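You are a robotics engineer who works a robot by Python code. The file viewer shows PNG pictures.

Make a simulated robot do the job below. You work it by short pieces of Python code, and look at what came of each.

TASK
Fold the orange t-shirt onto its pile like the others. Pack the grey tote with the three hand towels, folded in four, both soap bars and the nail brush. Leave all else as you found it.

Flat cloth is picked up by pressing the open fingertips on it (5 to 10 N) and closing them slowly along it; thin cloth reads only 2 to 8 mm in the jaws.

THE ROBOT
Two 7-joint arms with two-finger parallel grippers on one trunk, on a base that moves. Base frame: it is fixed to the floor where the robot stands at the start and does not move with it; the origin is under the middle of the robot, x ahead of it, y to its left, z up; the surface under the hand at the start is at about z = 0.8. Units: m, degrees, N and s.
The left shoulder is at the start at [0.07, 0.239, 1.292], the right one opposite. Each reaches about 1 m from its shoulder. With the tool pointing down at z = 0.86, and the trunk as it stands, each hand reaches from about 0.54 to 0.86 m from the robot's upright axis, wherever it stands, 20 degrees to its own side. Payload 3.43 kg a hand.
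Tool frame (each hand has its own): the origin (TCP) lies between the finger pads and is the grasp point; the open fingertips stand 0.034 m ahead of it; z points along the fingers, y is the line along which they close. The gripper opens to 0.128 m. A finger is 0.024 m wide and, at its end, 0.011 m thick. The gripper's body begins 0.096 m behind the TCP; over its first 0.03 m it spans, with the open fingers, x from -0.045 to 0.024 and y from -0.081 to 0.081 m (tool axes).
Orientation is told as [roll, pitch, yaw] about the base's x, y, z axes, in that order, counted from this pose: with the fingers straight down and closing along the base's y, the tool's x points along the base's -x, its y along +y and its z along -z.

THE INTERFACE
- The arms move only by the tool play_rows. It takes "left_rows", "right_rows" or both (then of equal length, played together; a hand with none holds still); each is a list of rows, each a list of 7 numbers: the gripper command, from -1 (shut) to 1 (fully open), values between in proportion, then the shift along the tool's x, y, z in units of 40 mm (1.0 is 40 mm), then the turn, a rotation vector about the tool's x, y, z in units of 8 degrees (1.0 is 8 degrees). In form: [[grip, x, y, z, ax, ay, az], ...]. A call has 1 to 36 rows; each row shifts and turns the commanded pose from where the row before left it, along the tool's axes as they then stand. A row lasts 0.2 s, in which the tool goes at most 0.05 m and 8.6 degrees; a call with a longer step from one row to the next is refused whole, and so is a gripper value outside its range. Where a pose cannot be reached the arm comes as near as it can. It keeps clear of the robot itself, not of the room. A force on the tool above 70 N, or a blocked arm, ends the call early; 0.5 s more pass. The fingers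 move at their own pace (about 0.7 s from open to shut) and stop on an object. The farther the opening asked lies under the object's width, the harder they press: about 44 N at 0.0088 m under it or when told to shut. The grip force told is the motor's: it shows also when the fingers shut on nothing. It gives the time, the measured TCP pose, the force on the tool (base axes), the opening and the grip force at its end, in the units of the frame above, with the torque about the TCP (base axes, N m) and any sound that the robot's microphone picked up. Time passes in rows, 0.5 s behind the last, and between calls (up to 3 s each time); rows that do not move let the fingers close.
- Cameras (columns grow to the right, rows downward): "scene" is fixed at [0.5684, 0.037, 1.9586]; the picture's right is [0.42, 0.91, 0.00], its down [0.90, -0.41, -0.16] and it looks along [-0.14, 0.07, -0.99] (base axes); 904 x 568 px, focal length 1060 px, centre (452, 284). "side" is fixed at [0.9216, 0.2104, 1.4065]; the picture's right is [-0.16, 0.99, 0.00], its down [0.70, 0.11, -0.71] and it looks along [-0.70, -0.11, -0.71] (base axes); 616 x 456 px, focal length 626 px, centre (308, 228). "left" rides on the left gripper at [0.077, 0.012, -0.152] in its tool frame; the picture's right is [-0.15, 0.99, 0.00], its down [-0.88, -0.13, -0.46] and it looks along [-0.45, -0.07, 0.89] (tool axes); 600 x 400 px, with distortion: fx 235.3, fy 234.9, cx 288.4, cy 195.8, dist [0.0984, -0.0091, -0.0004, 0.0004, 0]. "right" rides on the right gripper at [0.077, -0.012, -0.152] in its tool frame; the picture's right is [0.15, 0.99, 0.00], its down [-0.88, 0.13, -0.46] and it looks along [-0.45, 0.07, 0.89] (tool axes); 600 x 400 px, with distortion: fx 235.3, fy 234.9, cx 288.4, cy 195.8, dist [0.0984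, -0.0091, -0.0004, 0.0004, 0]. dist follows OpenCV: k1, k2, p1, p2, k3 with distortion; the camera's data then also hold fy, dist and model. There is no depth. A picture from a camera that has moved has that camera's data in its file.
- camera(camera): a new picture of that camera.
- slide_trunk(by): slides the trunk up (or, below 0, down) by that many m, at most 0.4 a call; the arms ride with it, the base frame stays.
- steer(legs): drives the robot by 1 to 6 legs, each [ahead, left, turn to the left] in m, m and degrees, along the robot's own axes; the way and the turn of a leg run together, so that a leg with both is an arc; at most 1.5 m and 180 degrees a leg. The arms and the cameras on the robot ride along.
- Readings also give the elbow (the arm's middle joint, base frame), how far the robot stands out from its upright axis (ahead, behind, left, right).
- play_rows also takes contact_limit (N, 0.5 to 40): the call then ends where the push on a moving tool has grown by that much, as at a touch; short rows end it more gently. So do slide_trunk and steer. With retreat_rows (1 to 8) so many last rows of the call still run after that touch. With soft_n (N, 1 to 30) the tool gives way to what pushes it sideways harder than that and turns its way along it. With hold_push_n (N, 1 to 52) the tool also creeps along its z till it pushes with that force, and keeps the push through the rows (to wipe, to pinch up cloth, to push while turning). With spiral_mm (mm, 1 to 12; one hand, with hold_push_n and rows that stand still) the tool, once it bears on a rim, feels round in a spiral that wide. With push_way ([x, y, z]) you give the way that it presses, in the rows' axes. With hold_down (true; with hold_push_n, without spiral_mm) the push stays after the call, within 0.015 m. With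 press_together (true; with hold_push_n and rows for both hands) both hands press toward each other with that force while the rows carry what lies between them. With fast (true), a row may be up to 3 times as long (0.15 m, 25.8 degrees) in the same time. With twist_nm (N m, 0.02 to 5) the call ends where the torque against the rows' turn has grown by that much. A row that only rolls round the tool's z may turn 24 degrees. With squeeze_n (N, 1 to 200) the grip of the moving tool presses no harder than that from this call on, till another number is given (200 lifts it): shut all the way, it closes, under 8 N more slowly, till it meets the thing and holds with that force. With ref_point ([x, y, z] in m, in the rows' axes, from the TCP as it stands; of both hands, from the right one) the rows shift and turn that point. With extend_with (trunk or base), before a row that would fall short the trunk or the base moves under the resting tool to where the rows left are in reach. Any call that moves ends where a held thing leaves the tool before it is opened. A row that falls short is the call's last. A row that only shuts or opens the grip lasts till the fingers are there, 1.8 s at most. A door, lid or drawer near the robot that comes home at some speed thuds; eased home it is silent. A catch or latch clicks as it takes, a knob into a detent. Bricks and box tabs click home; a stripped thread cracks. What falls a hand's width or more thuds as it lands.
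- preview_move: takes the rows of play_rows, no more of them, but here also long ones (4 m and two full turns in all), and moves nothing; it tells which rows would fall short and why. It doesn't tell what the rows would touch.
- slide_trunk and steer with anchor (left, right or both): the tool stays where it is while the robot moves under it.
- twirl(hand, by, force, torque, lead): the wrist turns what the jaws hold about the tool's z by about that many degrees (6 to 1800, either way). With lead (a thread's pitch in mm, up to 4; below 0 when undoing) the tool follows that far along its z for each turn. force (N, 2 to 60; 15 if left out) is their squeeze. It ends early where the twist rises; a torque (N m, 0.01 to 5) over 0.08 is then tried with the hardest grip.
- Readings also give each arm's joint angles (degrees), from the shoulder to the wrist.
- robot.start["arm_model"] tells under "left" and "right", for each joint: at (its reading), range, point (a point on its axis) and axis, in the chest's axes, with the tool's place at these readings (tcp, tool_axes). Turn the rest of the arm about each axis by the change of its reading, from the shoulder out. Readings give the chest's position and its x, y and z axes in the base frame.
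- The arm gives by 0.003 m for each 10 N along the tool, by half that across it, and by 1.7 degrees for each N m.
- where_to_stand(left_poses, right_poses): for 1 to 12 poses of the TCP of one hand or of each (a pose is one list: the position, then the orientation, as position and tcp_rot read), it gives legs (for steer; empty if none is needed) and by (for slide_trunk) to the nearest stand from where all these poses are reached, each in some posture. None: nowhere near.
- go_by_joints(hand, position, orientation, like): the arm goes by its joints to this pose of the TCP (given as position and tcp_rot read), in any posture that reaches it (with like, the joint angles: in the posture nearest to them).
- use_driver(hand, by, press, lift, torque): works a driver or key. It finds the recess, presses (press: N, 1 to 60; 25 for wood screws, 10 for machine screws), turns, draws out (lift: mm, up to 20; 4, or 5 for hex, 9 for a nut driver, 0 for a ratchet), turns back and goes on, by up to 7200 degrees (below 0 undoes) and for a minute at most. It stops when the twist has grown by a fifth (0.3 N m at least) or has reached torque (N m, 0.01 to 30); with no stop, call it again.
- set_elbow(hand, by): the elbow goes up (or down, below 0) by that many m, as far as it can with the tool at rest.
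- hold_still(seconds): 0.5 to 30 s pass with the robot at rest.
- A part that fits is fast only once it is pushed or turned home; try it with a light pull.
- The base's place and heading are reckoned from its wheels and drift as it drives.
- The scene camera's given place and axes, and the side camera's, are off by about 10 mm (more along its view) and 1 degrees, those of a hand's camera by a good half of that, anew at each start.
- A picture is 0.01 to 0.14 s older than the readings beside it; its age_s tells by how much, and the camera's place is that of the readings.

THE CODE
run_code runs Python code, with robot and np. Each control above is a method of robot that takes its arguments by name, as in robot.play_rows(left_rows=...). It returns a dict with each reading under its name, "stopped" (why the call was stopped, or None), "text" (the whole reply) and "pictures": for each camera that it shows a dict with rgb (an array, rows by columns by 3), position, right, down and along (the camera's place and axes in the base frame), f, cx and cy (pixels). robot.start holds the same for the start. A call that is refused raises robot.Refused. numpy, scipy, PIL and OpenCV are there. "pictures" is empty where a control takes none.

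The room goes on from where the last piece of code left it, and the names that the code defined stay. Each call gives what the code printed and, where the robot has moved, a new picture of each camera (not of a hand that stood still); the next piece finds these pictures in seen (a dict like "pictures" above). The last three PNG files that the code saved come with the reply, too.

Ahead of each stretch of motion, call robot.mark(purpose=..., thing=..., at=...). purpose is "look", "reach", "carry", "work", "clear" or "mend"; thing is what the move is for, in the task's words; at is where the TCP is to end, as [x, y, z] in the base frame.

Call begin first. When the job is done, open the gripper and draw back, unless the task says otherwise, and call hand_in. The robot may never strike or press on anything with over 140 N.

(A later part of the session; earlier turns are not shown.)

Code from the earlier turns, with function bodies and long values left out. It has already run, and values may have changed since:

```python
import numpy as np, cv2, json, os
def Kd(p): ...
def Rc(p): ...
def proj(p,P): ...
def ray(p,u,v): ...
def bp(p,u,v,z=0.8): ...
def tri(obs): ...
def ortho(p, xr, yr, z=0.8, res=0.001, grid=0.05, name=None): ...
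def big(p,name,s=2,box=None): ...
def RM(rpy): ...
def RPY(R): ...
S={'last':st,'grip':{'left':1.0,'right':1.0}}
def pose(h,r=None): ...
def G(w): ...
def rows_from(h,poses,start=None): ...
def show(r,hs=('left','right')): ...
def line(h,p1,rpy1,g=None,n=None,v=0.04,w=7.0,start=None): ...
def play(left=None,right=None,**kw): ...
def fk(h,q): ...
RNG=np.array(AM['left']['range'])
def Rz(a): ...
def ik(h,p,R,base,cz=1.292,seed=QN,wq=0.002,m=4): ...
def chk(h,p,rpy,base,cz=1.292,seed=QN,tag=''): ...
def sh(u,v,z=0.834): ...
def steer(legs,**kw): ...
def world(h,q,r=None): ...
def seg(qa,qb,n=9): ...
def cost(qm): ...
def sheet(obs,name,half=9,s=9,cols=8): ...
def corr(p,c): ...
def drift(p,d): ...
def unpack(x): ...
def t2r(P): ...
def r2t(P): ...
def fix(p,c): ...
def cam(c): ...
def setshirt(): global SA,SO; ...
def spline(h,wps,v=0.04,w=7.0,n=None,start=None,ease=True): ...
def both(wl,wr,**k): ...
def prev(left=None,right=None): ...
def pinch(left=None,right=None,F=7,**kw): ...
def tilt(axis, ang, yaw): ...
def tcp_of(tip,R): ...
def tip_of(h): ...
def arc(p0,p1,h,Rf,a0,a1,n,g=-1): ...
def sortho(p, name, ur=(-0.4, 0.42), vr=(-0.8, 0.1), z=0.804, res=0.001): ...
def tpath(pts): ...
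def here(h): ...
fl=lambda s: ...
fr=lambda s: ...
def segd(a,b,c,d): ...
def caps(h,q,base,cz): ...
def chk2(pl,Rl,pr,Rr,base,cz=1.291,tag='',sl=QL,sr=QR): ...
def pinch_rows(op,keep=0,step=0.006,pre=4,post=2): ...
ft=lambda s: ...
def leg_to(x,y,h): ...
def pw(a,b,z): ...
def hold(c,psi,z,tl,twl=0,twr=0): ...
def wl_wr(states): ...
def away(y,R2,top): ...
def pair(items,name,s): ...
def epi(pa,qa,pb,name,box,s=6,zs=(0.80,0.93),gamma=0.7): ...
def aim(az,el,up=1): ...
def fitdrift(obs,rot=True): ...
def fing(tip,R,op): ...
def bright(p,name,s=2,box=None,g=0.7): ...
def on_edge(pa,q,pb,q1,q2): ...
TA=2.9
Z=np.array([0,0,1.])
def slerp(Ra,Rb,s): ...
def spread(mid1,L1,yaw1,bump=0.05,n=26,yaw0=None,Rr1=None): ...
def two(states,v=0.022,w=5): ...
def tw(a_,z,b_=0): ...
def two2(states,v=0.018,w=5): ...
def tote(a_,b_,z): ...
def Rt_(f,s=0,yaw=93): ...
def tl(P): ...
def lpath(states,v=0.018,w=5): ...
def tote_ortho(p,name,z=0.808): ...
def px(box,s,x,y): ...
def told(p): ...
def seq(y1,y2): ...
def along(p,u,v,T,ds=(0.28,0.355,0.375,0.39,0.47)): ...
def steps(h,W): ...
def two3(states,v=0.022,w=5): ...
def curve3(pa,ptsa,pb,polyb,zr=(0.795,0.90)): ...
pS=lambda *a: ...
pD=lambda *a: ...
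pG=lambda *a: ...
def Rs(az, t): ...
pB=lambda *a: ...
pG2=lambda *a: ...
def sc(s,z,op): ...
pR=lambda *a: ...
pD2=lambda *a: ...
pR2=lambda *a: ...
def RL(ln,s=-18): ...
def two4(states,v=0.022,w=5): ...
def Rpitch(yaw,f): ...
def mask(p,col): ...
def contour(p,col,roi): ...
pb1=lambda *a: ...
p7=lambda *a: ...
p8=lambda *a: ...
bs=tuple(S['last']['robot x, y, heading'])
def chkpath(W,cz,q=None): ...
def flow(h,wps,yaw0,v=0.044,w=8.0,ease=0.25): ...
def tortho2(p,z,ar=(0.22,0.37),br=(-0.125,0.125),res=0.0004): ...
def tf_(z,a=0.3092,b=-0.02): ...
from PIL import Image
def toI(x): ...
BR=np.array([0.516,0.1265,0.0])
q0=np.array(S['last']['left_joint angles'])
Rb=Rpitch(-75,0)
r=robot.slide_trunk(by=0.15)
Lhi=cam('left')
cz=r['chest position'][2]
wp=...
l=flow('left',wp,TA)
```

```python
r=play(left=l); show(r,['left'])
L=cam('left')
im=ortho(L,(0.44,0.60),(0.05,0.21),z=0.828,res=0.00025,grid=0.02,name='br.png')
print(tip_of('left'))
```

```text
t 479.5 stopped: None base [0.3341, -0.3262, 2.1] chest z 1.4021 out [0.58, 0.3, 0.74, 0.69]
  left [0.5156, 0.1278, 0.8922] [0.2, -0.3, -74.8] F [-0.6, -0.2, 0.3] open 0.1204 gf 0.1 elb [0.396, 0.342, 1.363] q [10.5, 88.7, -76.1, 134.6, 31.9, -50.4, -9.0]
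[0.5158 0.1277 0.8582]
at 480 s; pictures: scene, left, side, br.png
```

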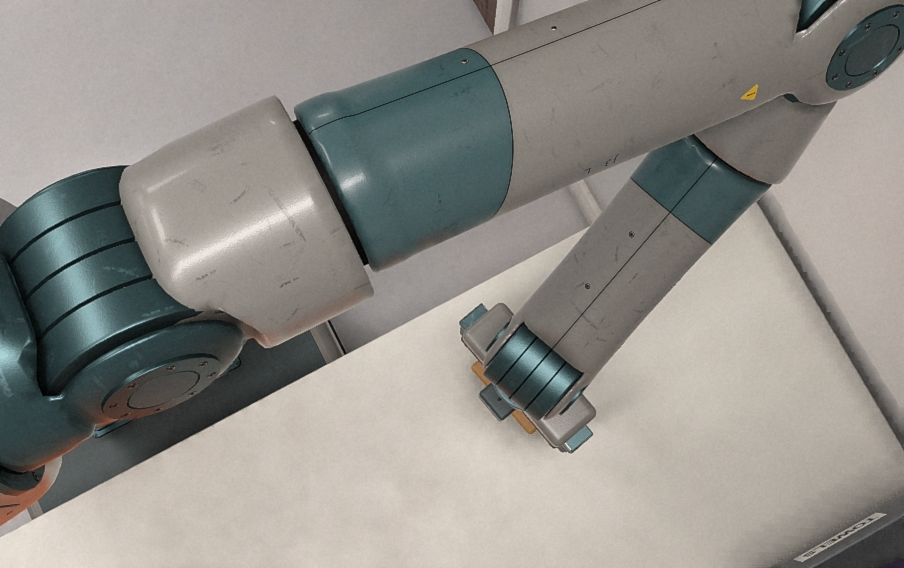

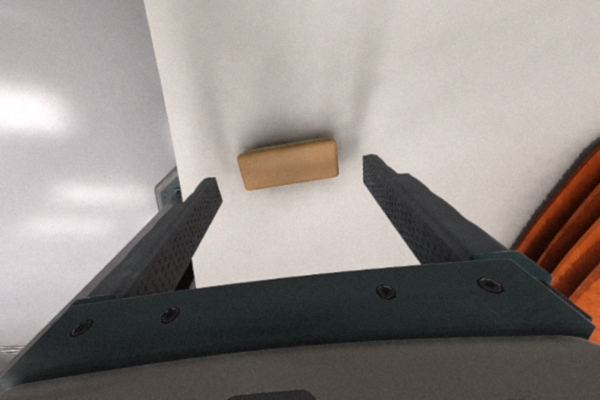

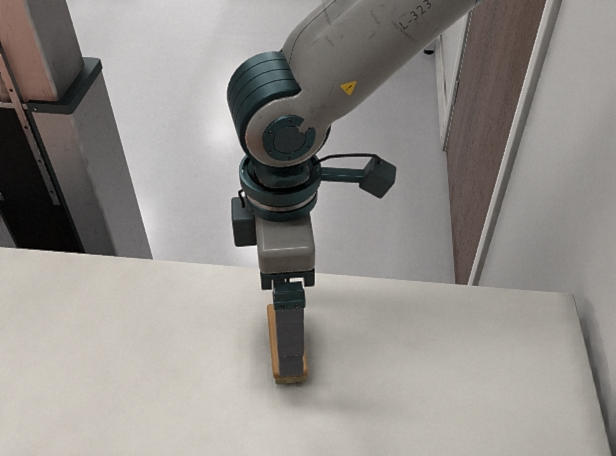

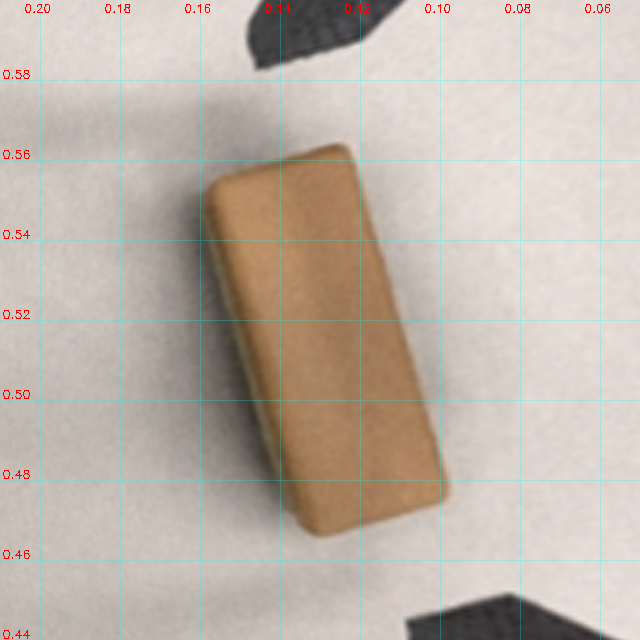

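```python
BR=np.array([0.515,0.128,0]); Rb=Rpitch(-74.2,0); gb=BR+Z*0.809
l=tpath([here('left'),(gb+Z*0.02,Rb,0.116,2),(gb,Rb,0.110,2),(gb,Rb,0,1),(gb,Rb,0,3)])
if prev(left=l):
    r=play(left=l,squeeze_n=22); show(r,['left']); print(tip_of('left'))
```

```text
every row is in reach
t 482.4 stopped: None base [0.3341, -0.3262, 2.1] chest z 1.4014 out [0.58, 0.3, 0.74, 0.69]
  left [0.5149, 0.1278, 0.8426] [-0.3, 0.1, -74.3] F [-0.6, -0.4, 0.2] open 0.0951 gf 21.3 elb [0.405, 0.337, 1.322] q [14.5, 83.1, -82.8, 127.9, 29.5, -49.1, -7.9]
[0.5147 0.1278 0.8086]
at 482 s; pictures: scene, left, side
```

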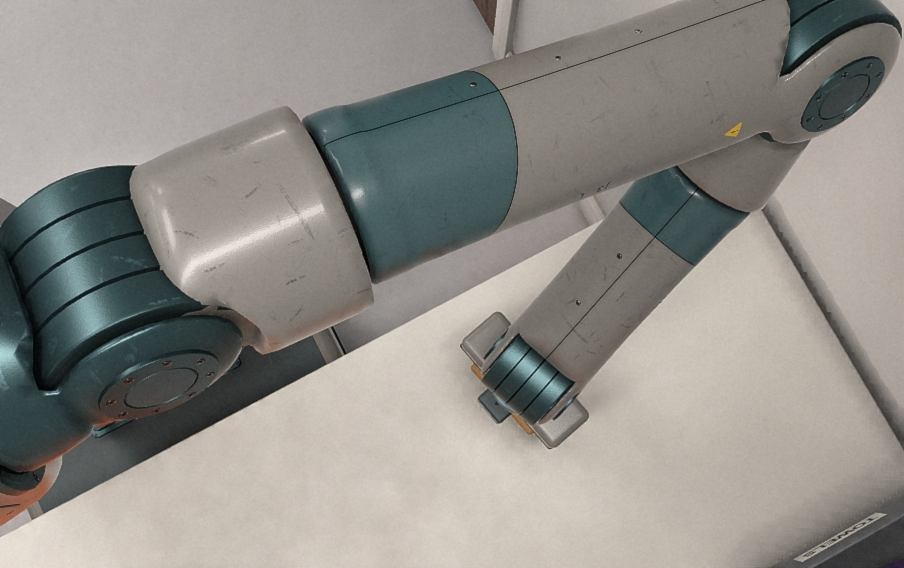

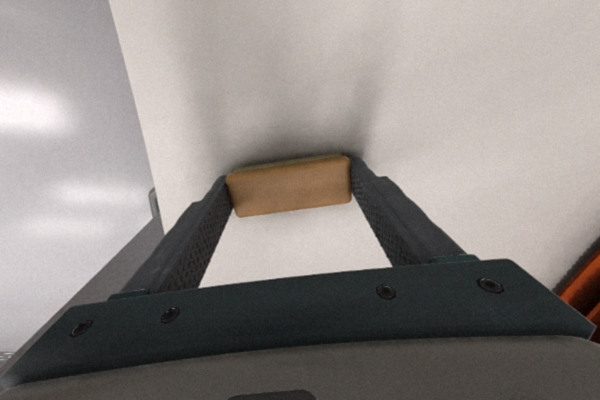

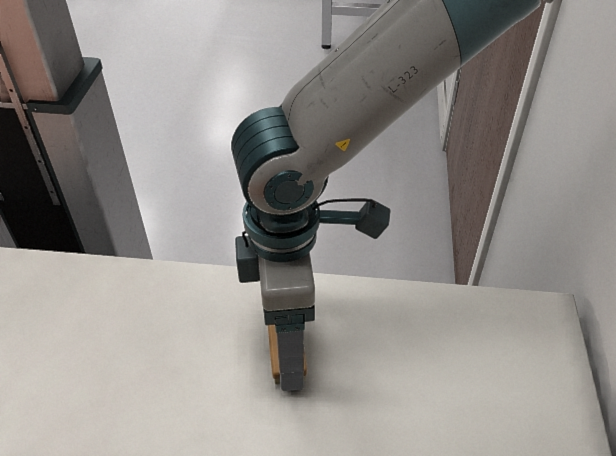

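```python
Rn0=Rpitch(TA,0)
t0=tip_of('left')
wp=[(t0+np.array([0.012,0.009,0.04]),-73,Rpitch(-73,0),None),
    (np.array([0.63,0.225,0.915]),-42,Rpitch(-42,0),None),
    (tote(-0.035,-0.025,0.935),-3,Rpitch(-3,0),None)]
l=flow('left',wp,-74.3); print(len(l),steps('left',l))
chkpath(l,1.4014)
for p,R,g in l: print(np.round(p+R[:,2]*0.034,3), np.round(RPY(R),1), round(g,2))
if prev(left=l):
    robot.mark(purpose='carry',thing='nail brush',at=[float(v) for v in tcp_of(tote(0.0235,0.01,0.813),Rn0)])
    r=play(left=l); show(r,['left']); print(tl(tip_of('left')))
    L=cam('left'); bright(L,'l.png',2)
    a_=toI(tortho2(L,0.888,ar=(-0.03,0.11))); b_=toI(tortho2(L,0.835,ar=(-0.03,0.11)))
    W_=Image.new('RGB',(a_.width,a_.height+b_.height)); W_.paste(a_,(0,0)); W_.paste(b_,(0,a_.height)); W_.save('ng.png')
```

```text
12 (np.float64(0.0415), np.float64(7.7))
[(131.0, -51.0, 0.0, 0.345), (133.0, -51.0, 0.0, 0.348), (131.0, -50.0, 0.0, 0.349), (129.0, -51.0, 0.0, 0.35), (125.0, -52.0, 0.0, 0.35), (121.0, -54.0, 0.0, 0.35), (116.0, -56.0, 0.0, 0.35), (110.0, -59.0, 0.0, 0.349), (104.0, -62.0, 0.0, 0.348), (98.0, -65.0, 0.0, 0.346), (93.0, -67.0, 0.0, 0.343), (91.0, -68.0, 0.0, 0.342)]
[0.519 0.131 0.829] [ -0.2   0.1 -74. ] -1.0
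[0.537 0.145 0.863] [  0.    0.  -70.8] -1.0
[0.562 0.167 0.884] [  0.    0.  -63.5] -1.0
[0.586 0.187 0.898] [  0.    0.  -55.9] -1.0
[0.61  0.207 0.908] [  0.    0.  -48.3] -1.0
[0.635 0.229 0.916] [  0.    0.  -40.6] -1.0
[0.66  0.251 0.922] [  0.   0. -33.] -1.0
[0.686 0.273 0.928] [  0.    0.  -25.5] -1.0
[0.712 0.296 0.932] [  0.    0.  -17.8] -1.0
[0.738 0.318 0.934] [  0.    0.  -10.2] -1.0
[0.755 0.332 0.935] [ 0.   0.  -5.3] -1.0
[0.763 0.339 0.935] [ 0.  0. -3.] -1.0
every row is in reach
t 485.4 stopped: None base [0.3341, -0.3262, 2.1] chest z 1.4014 out [0.58, 0.3, 0.73, 0.69]
  left [0.7637, 0.3388, 0.9701] [0.4, -0.1, -3.1] F [-1.1, -0.6, -0.6] open 0.0951 gf 21.6 elb [0.448, 0.337, 1.338] q [35.6, 81.5, -58.1, 90.5, 81.8, -67.9, 3.1]
[-0.0345 -0.0254  0.9361]
at 485 s; pictures: scene, left, side, l.png, ng.png
```

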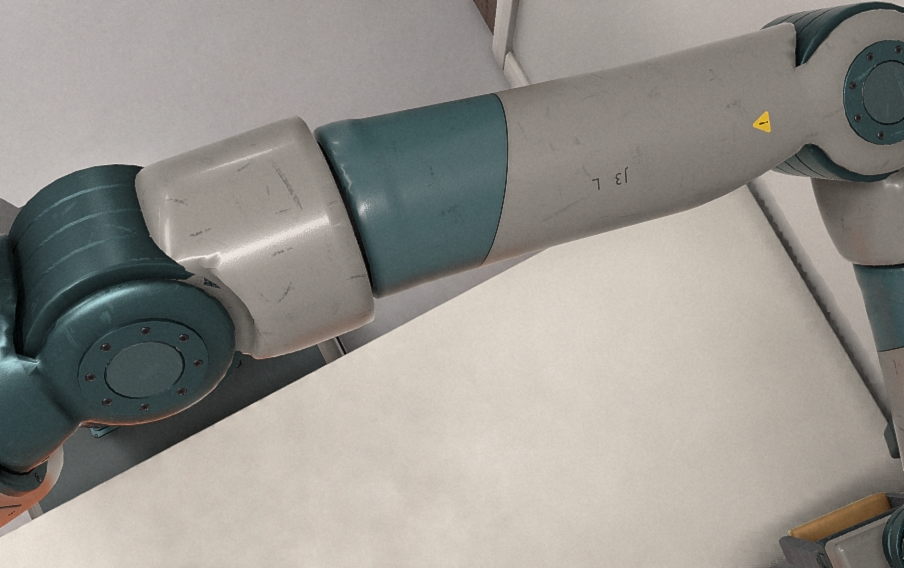

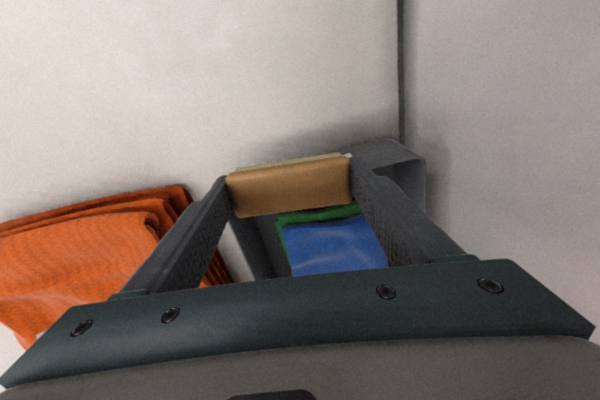

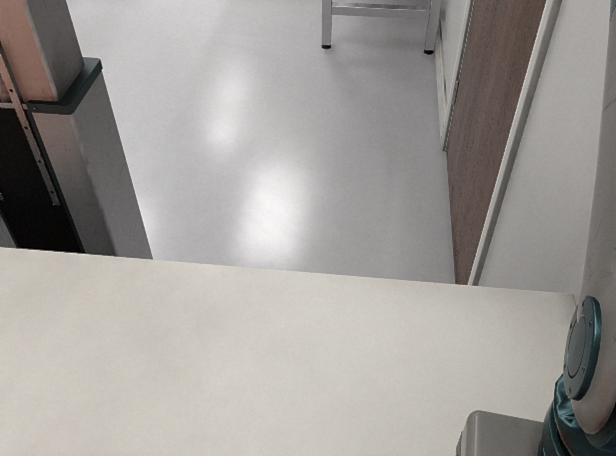

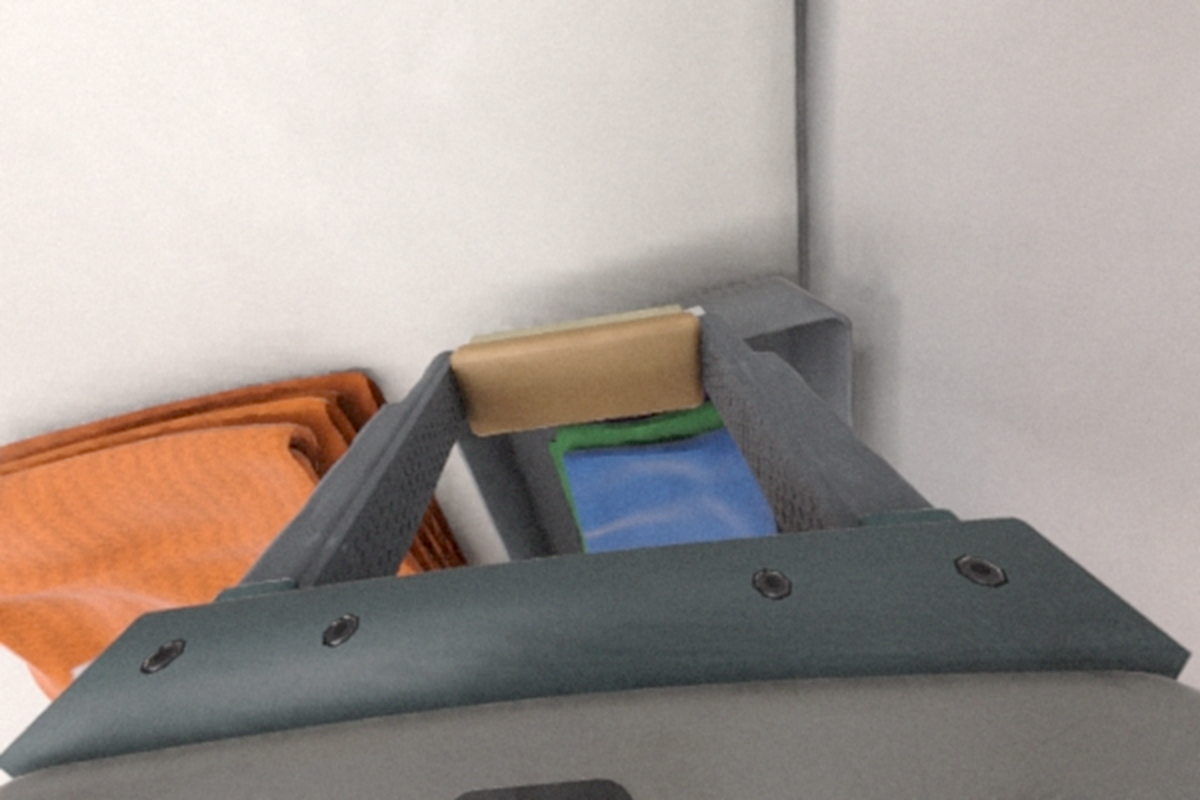

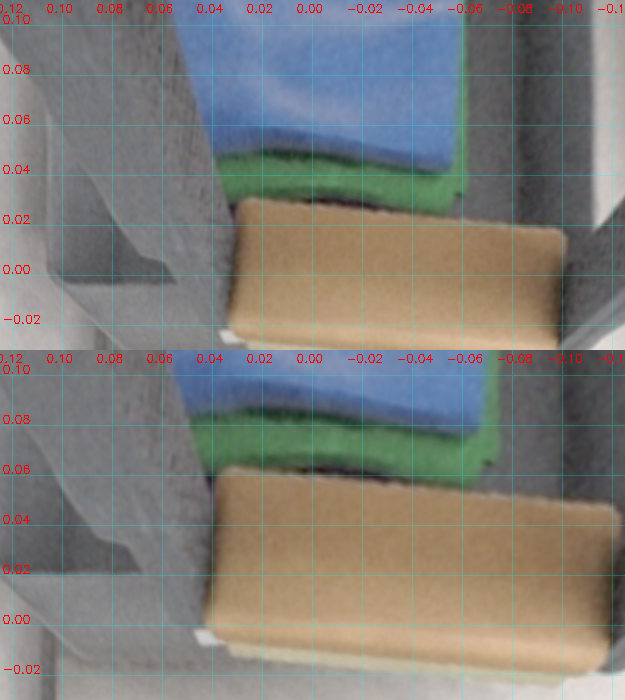

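```python
zt=tip_of('left')[2]+0.0194
a_=toI(tortho2(L,zt,ar=(-0.08,0.01),br=(-0.095,0.045),res=0.0002)); a_.save('ng.png')
wp=[(tote(0.008,0.005,0.925),1.5,Rpitch(1.5,0),None),(tote(0.0235,0.015,0.905),TA,Rn0,None)]
l=flow('left',wp,-3.1,v=0.03); print(len(l),steps('left',l))
for p,R,g in l: print(tl(p+R[:,2]*0.034), np.round(RPY(R),1), round(g,2))
l2=tpath([(tote(0.0235,0.015,0.905),Rn0,0,0),(tote(0.0235,0.015,0.81),Rn0,0,6)])
chkpath(l+l2,1.4014); prev(left=l+l2)
```

```text
5 (np.float64(0.0236), np.float64(2.07))
[-0.025  -0.0184  0.9356] [ 0.3 -0.1 -2. ] -1.0
[-0.0063 -0.0049  0.9313] [ 0.2 -0.   0. ] -1.0
[0.0116 0.0074 0.9224] [0.  0.  1.8] -1.0
[0.0203 0.0131 0.911 ] [0.  0.  2.6] -1.0
[0.0235 0.015  0.905 ] [0.  0.  2.9] -1.0
[(88.0, -69.0, 0.0, 0.34), (83.0, -71.0, 0.0, 0.335), (76.0, -72.0, 0.0, 0.328), (72.0, -72.0, 0.0, 0.323), (71.0, -72.0, 0.0, 0.321), (69.0, -70.0, 0.0, 0.317), (67.0, -69.0, 0.0, 0.314), (65.0, -68.0, 0.0, 0.309), (63.0, -66.0, 0.0, 0.305), (61.0, -65.0, 0.0, 0.3), (58.0, -64.0, 0.0, 0.294)]
every row is in reach
at 485 s; pictures: scene, side, ng.png
```

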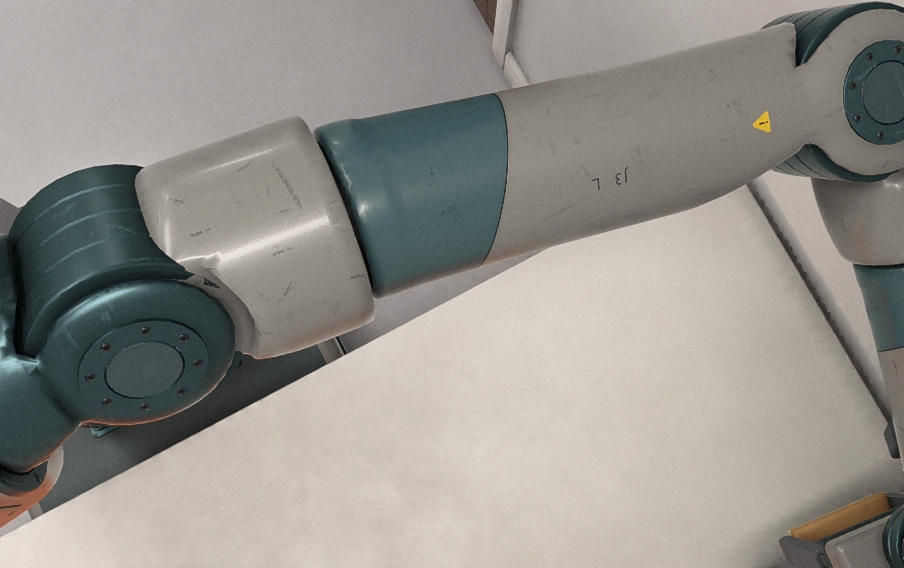

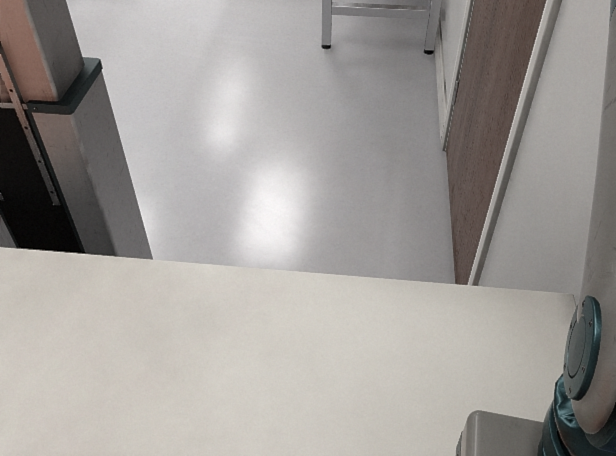

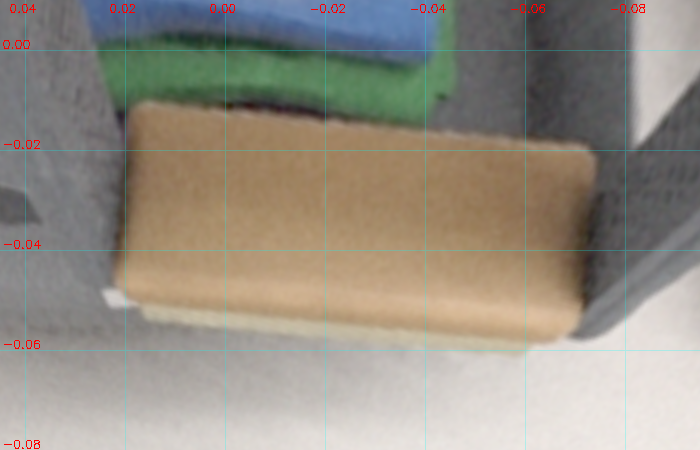

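```python
wp=[(tote(0.008,0.005,0.925),1.5,Rpitch(1.5,0),None),(tote(0.0228,0.015,0.903),TA,Rn0,None)]
l=flow('left',wp,-3.1,v=0.03)
r=play(left=l); print(tl(tip_of('left')), r['left_contact_force'], r['stopped'])
tt=tl(tip_of('left'))
if abs(tt[0]-0.0228)<0.003 and not r['stopped']:
    l=tpath([here('left'),(tote(0.0228,0.015,0.88),Rn0,0,2),(tote(0.0228,0.015,0.825),Rn0,0,4),(tote(0.0228,0.015,0.809),Rn0,0,5)])
    r=play(left=l,contact_limit=4); show(r,['left']); print(tl(tip_of('left')))
```

```text
[0.0221 0.0147 0.9026] [-0.5, -0.1, -0.2] None
t 492.3 stopped: stopped in row 11 (left hand): the force on the tool changed by as much as was asked; the commanded pose now lies on the row's line, as far along as the tool got base [0.3341, -0.3262, 2.1] chest z 1.401 out [0.58, 0.3, 0.76, 0.69]
  left [0.8189, 0.3829, 0.8463] [0.0, 0.0, 3.2] F [-0.5, -0.2, 0.4] open 0.0951 gf 21.2 elb [0.529, 0.29, 1.239] q [37.8, 63.2, -59.8, 57.9, 80.9, -63.5, -8.5]
[0.0228 0.0156 0.8123]
at 492 s; pictures: scene, left, side
```

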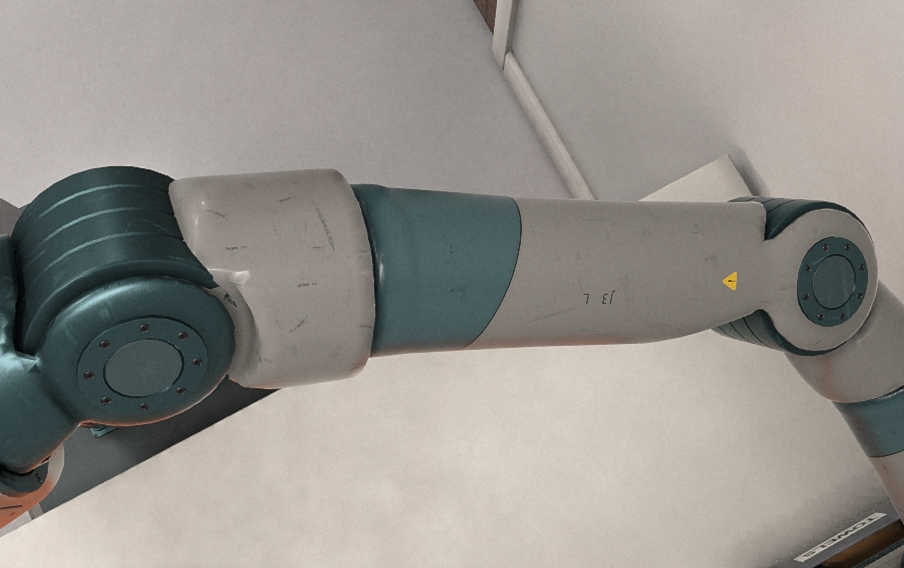

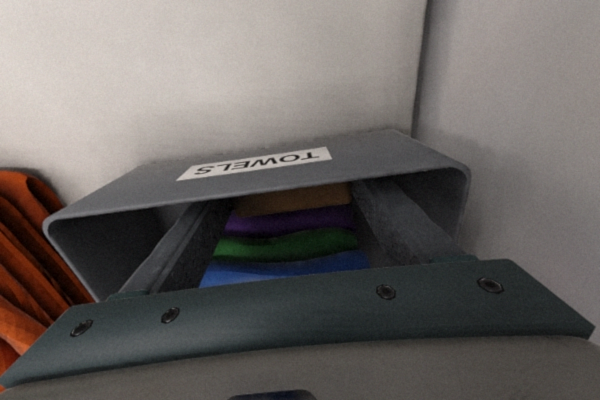

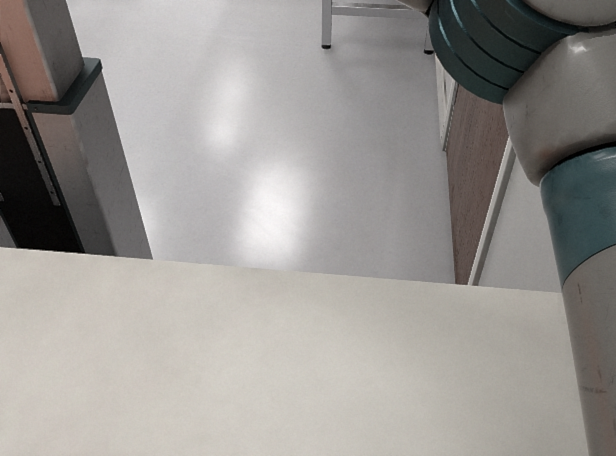

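```python
t0=tip_of('left'); Rn=pose('left')[1]
end=tote(0.045,-0.035,1.08)
robot.mark(purpose='clear',thing='nail brush',at=[float(v) for v in tcp_of(end,Rn0)])
l=tpath([here('left'),(t0,Rn,0.105,1),(t0,Rn,0.105,1),(t0+Z*0.03,Rn0,0.105,2),(t0+Z*0.11,Rn0,0.105,2),(tote(0.028,0.003,0.99),Rn0,0.115,2),(tote(0.041,-0.027,1.06),Rn0,0.128,2),(end,Rn0,0.128,1)])
l=[(p,R,min(g,1.0)) for p,R,g in l]
print(steps('left',l)); chkpath(l,1.401)
if prev(left=l):
    r=play(left=l); show(r); print(tl(tip_of('left')))
    L=cam('left'); bright(L,'l.png',2)
    toI(tortho2(L,0.85,ar=(-0.03,0.36),br=(-0.14,0.14),res=0.0005)).save('ng.png')
```

```text
(np.float64(0.04), np.float64(0.15))
[(59.0, -64.0, 0.0, 0.296), (59.0, -64.0, 0.0, 0.296), (61.0, -65.0, 0.0, 0.301), (63.0, -66.0, 0.0, 0.306), (68.0, -69.0, 0.0, 0.317), (73.0, -73.0, 0.0, 0.324), (76.0, -77.0, 0.0, 0.329), (79.0, -80.0, 0.0, 0.332), (82.0, -85.0, 0.0, 0.333), (85.0, -90.0, 0.0, 0.333), (86.0, -93.0, 0.0, 0.332)]
every row is in reach
t 495.2 stopped: None base [0.3341, -0.3262, 2.1] chest z 1.402 out [0.58, 0.3, 0.72, 0.69]
  left [0.8428, 0.3324, 1.1142] [0.4, -0.1, 2.7] F [-0.6, -0.5, 0.0] open 0.128 gf 0.1 elb [0.5, 0.328, 1.343] q [55.2, 75.6, -53.0, 86.0, 81.2, -92.2, 7.8]
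  right [0.8793, -0.6613, 1.0648] [8.5, -5.0, -58.1] F [-0.4, 0.7, 0.6] open 0.0609 gf 0.1 elb [0.633, -0.931, 1.343] q [72.7, 65.3, -86.0, 120.9, -110.8, 78.3, -62.5]
[ 0.0441 -0.0358  1.0802]
at 495 s; pictures: scene, left, side, l.png, ng.png
```

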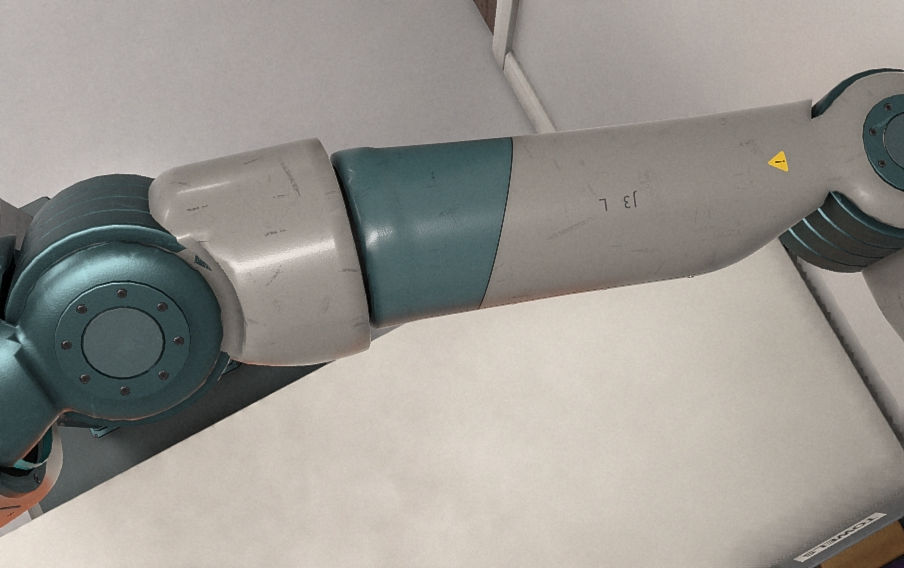

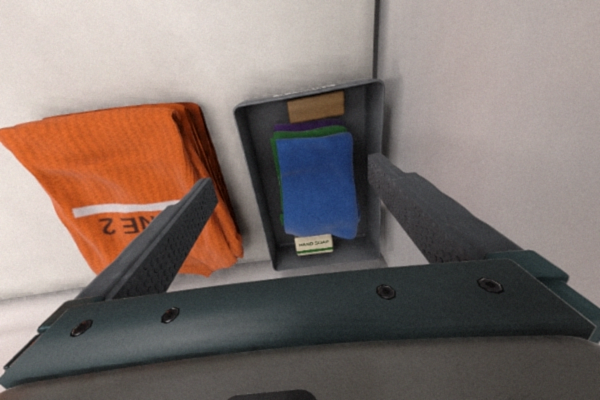

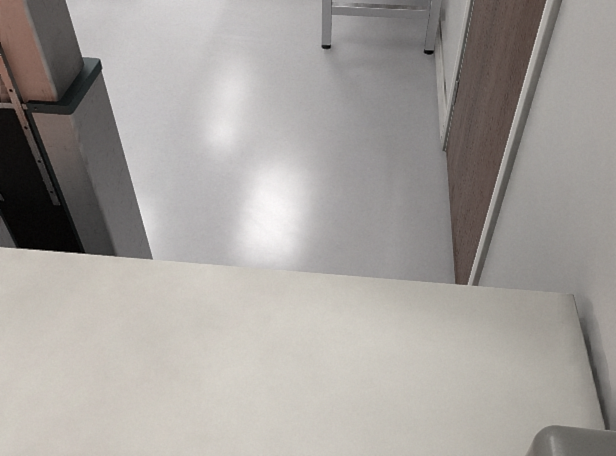

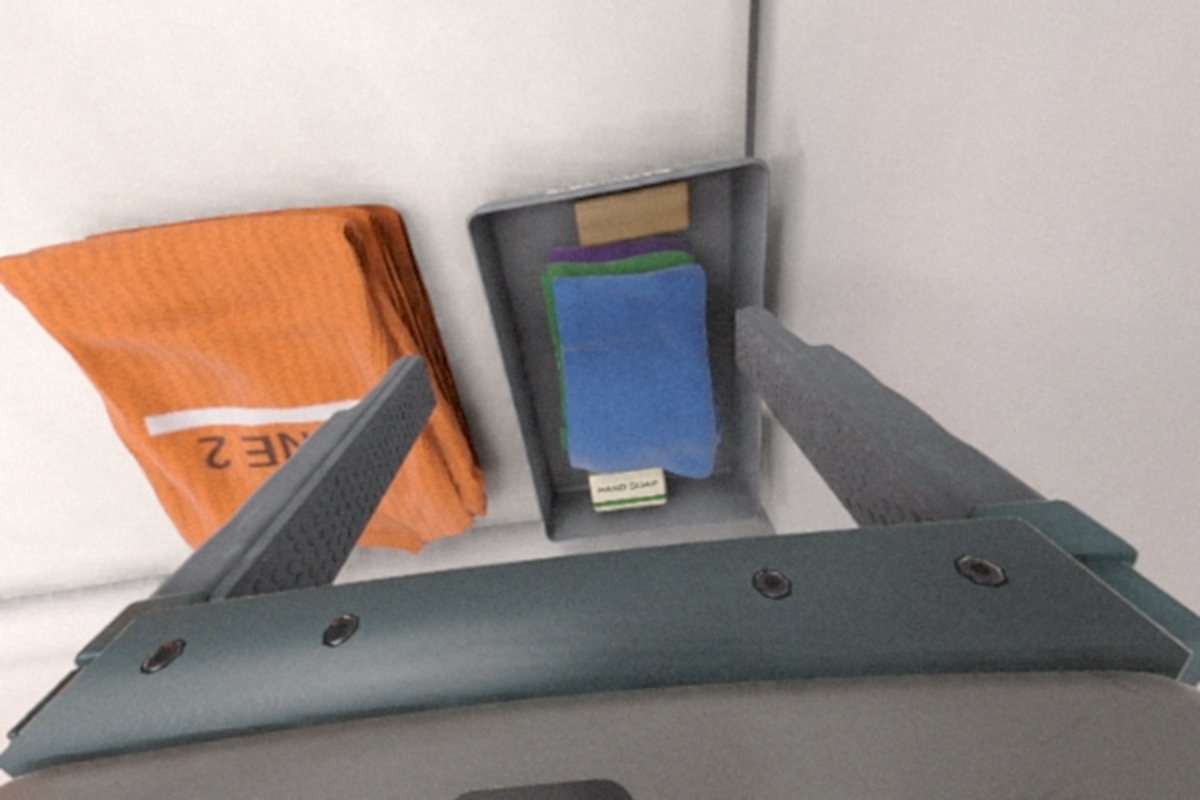

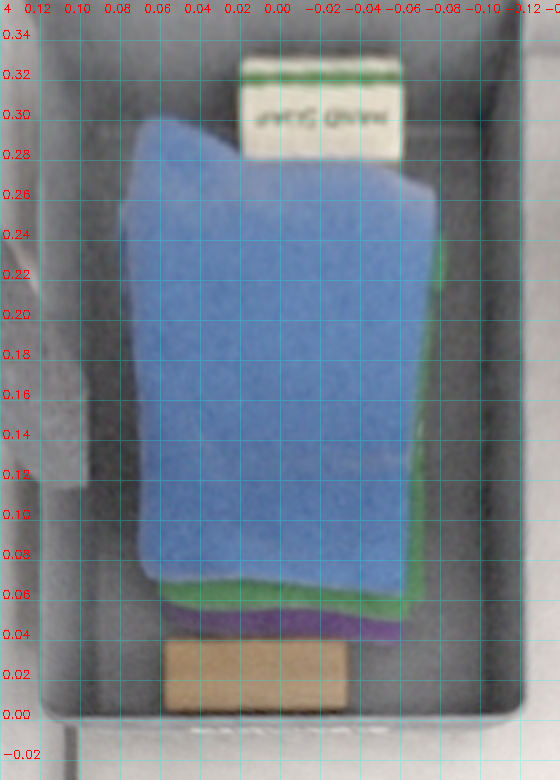

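```python
ortho(L,(0.74,1.22),(-0.20,0.28),z=0.89,res=0.0006,grid=0.05,name='sh.png')
import glob,os
fs=sorted(glob.glob('*.png'),key=os.path.getmtime); print(os.getcwd(),[ (f) for f in fs])
```

```text
/workdir/runs/start0 ['s0_scene.png', 's0_right.png', 's0_left.png', 's0_side.png', 'o_scene.png', 'o_right.png', 'o_side.png', 'l1.png', 'pile.png', 'tote.png', 'l2.png', 'o2.png', 'o1.png', 'c.png', 'a.png', 'b.png', 's2o.png', 'hi.png', 'br.png', 'l.png', 'ng.png', 'sh.png']
at 495 s; pictures: sh.png
```

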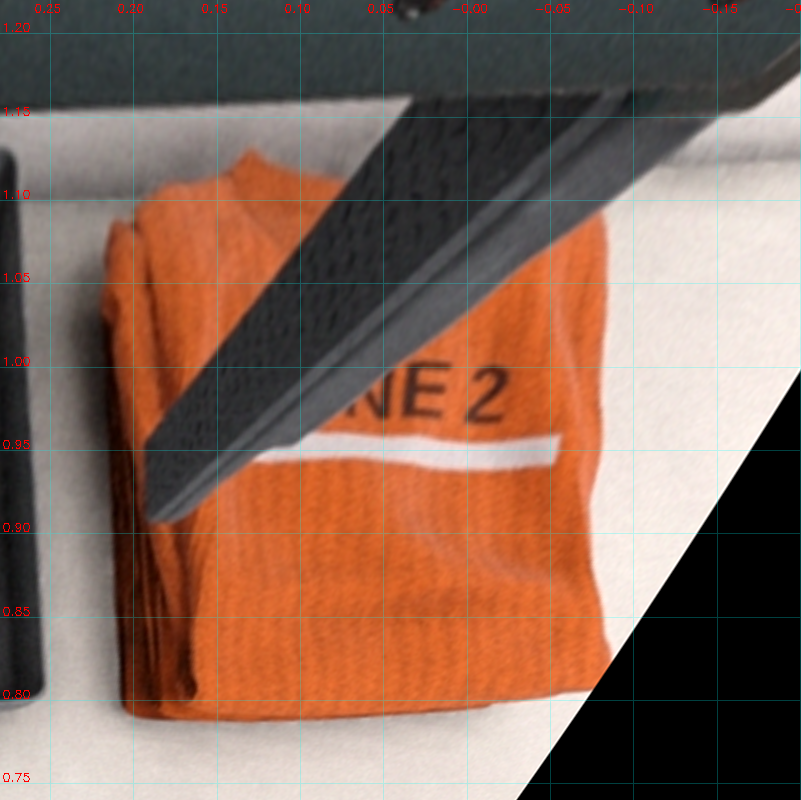

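View /workdir/runs/start0/pile.png

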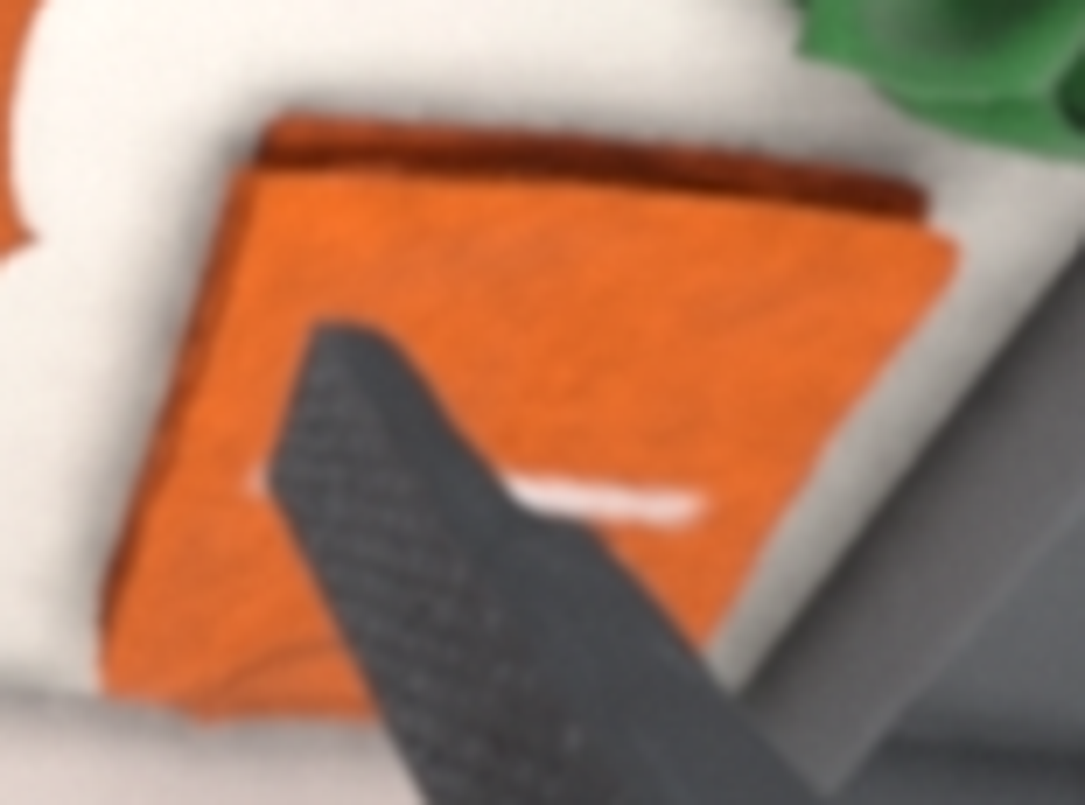

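View /workdir/runs/start0/s0_scene.png

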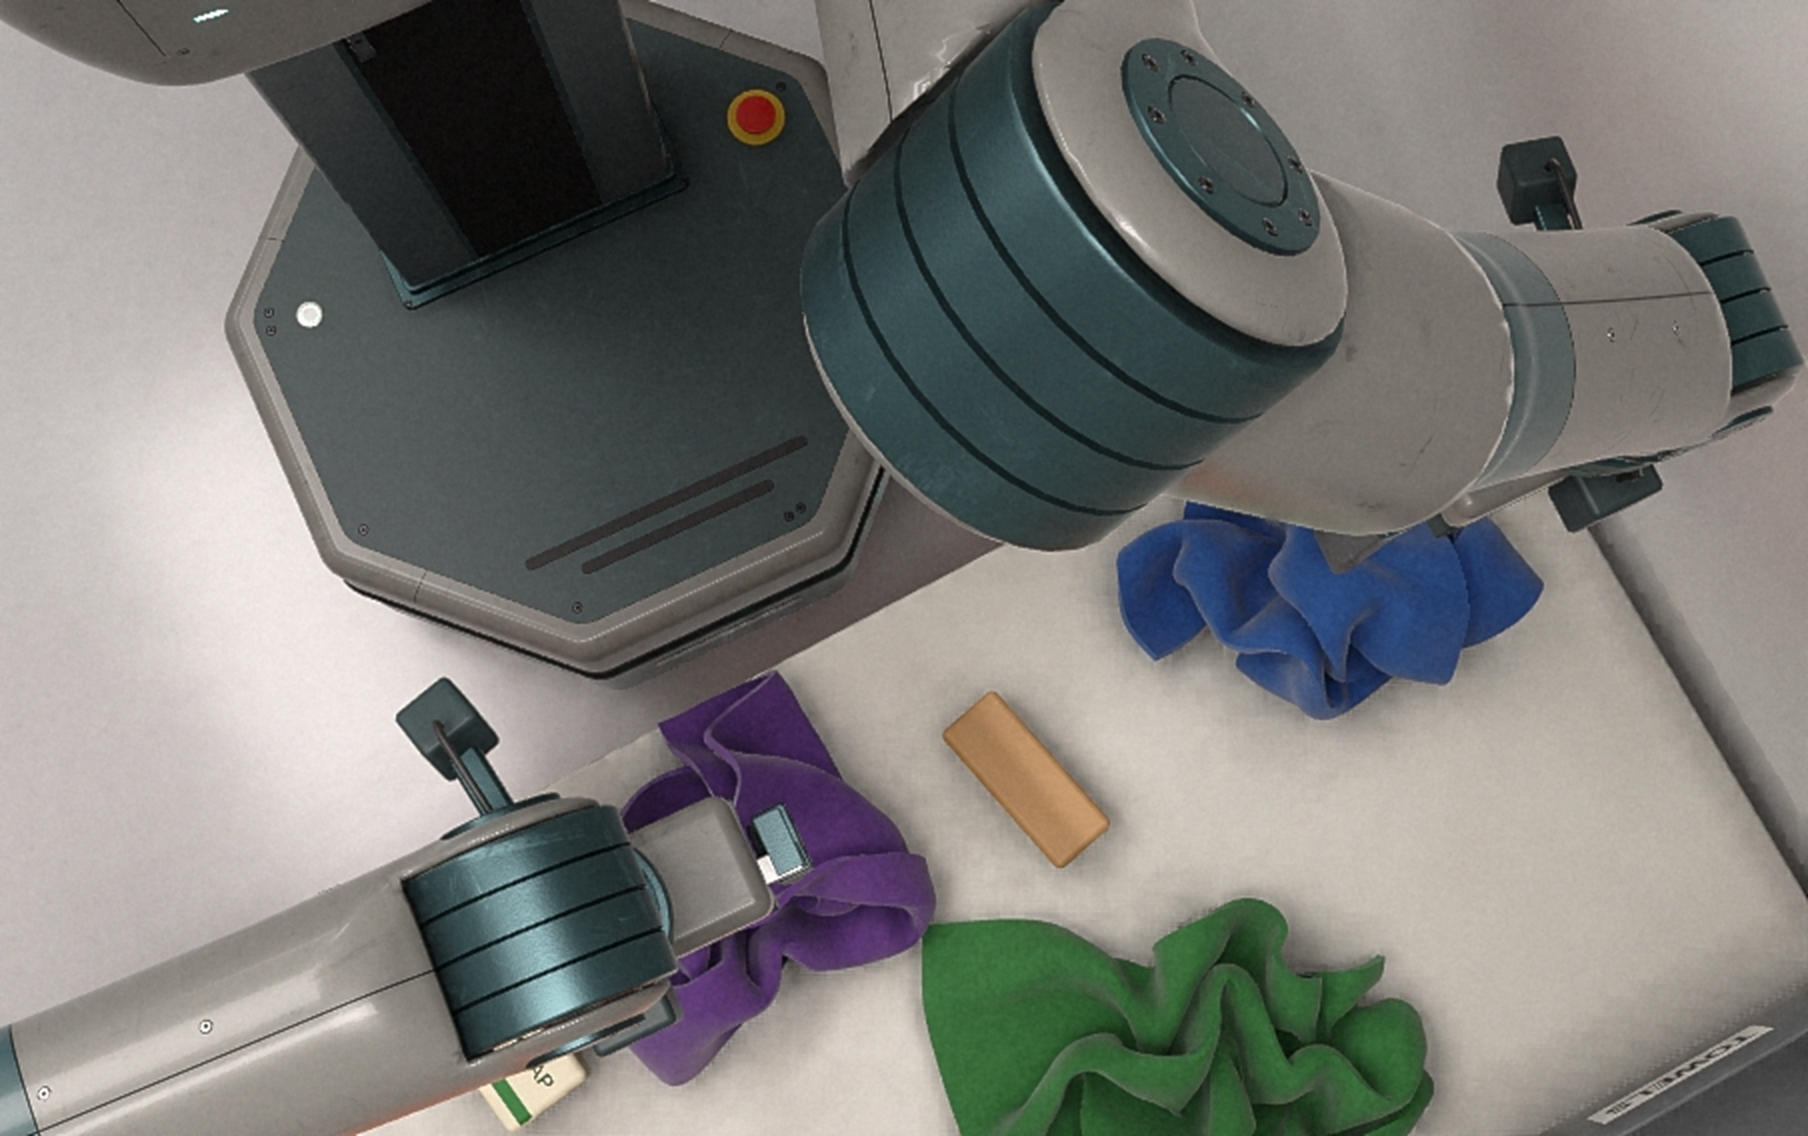

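Request:
hand_in()

```text
Handed in.
```

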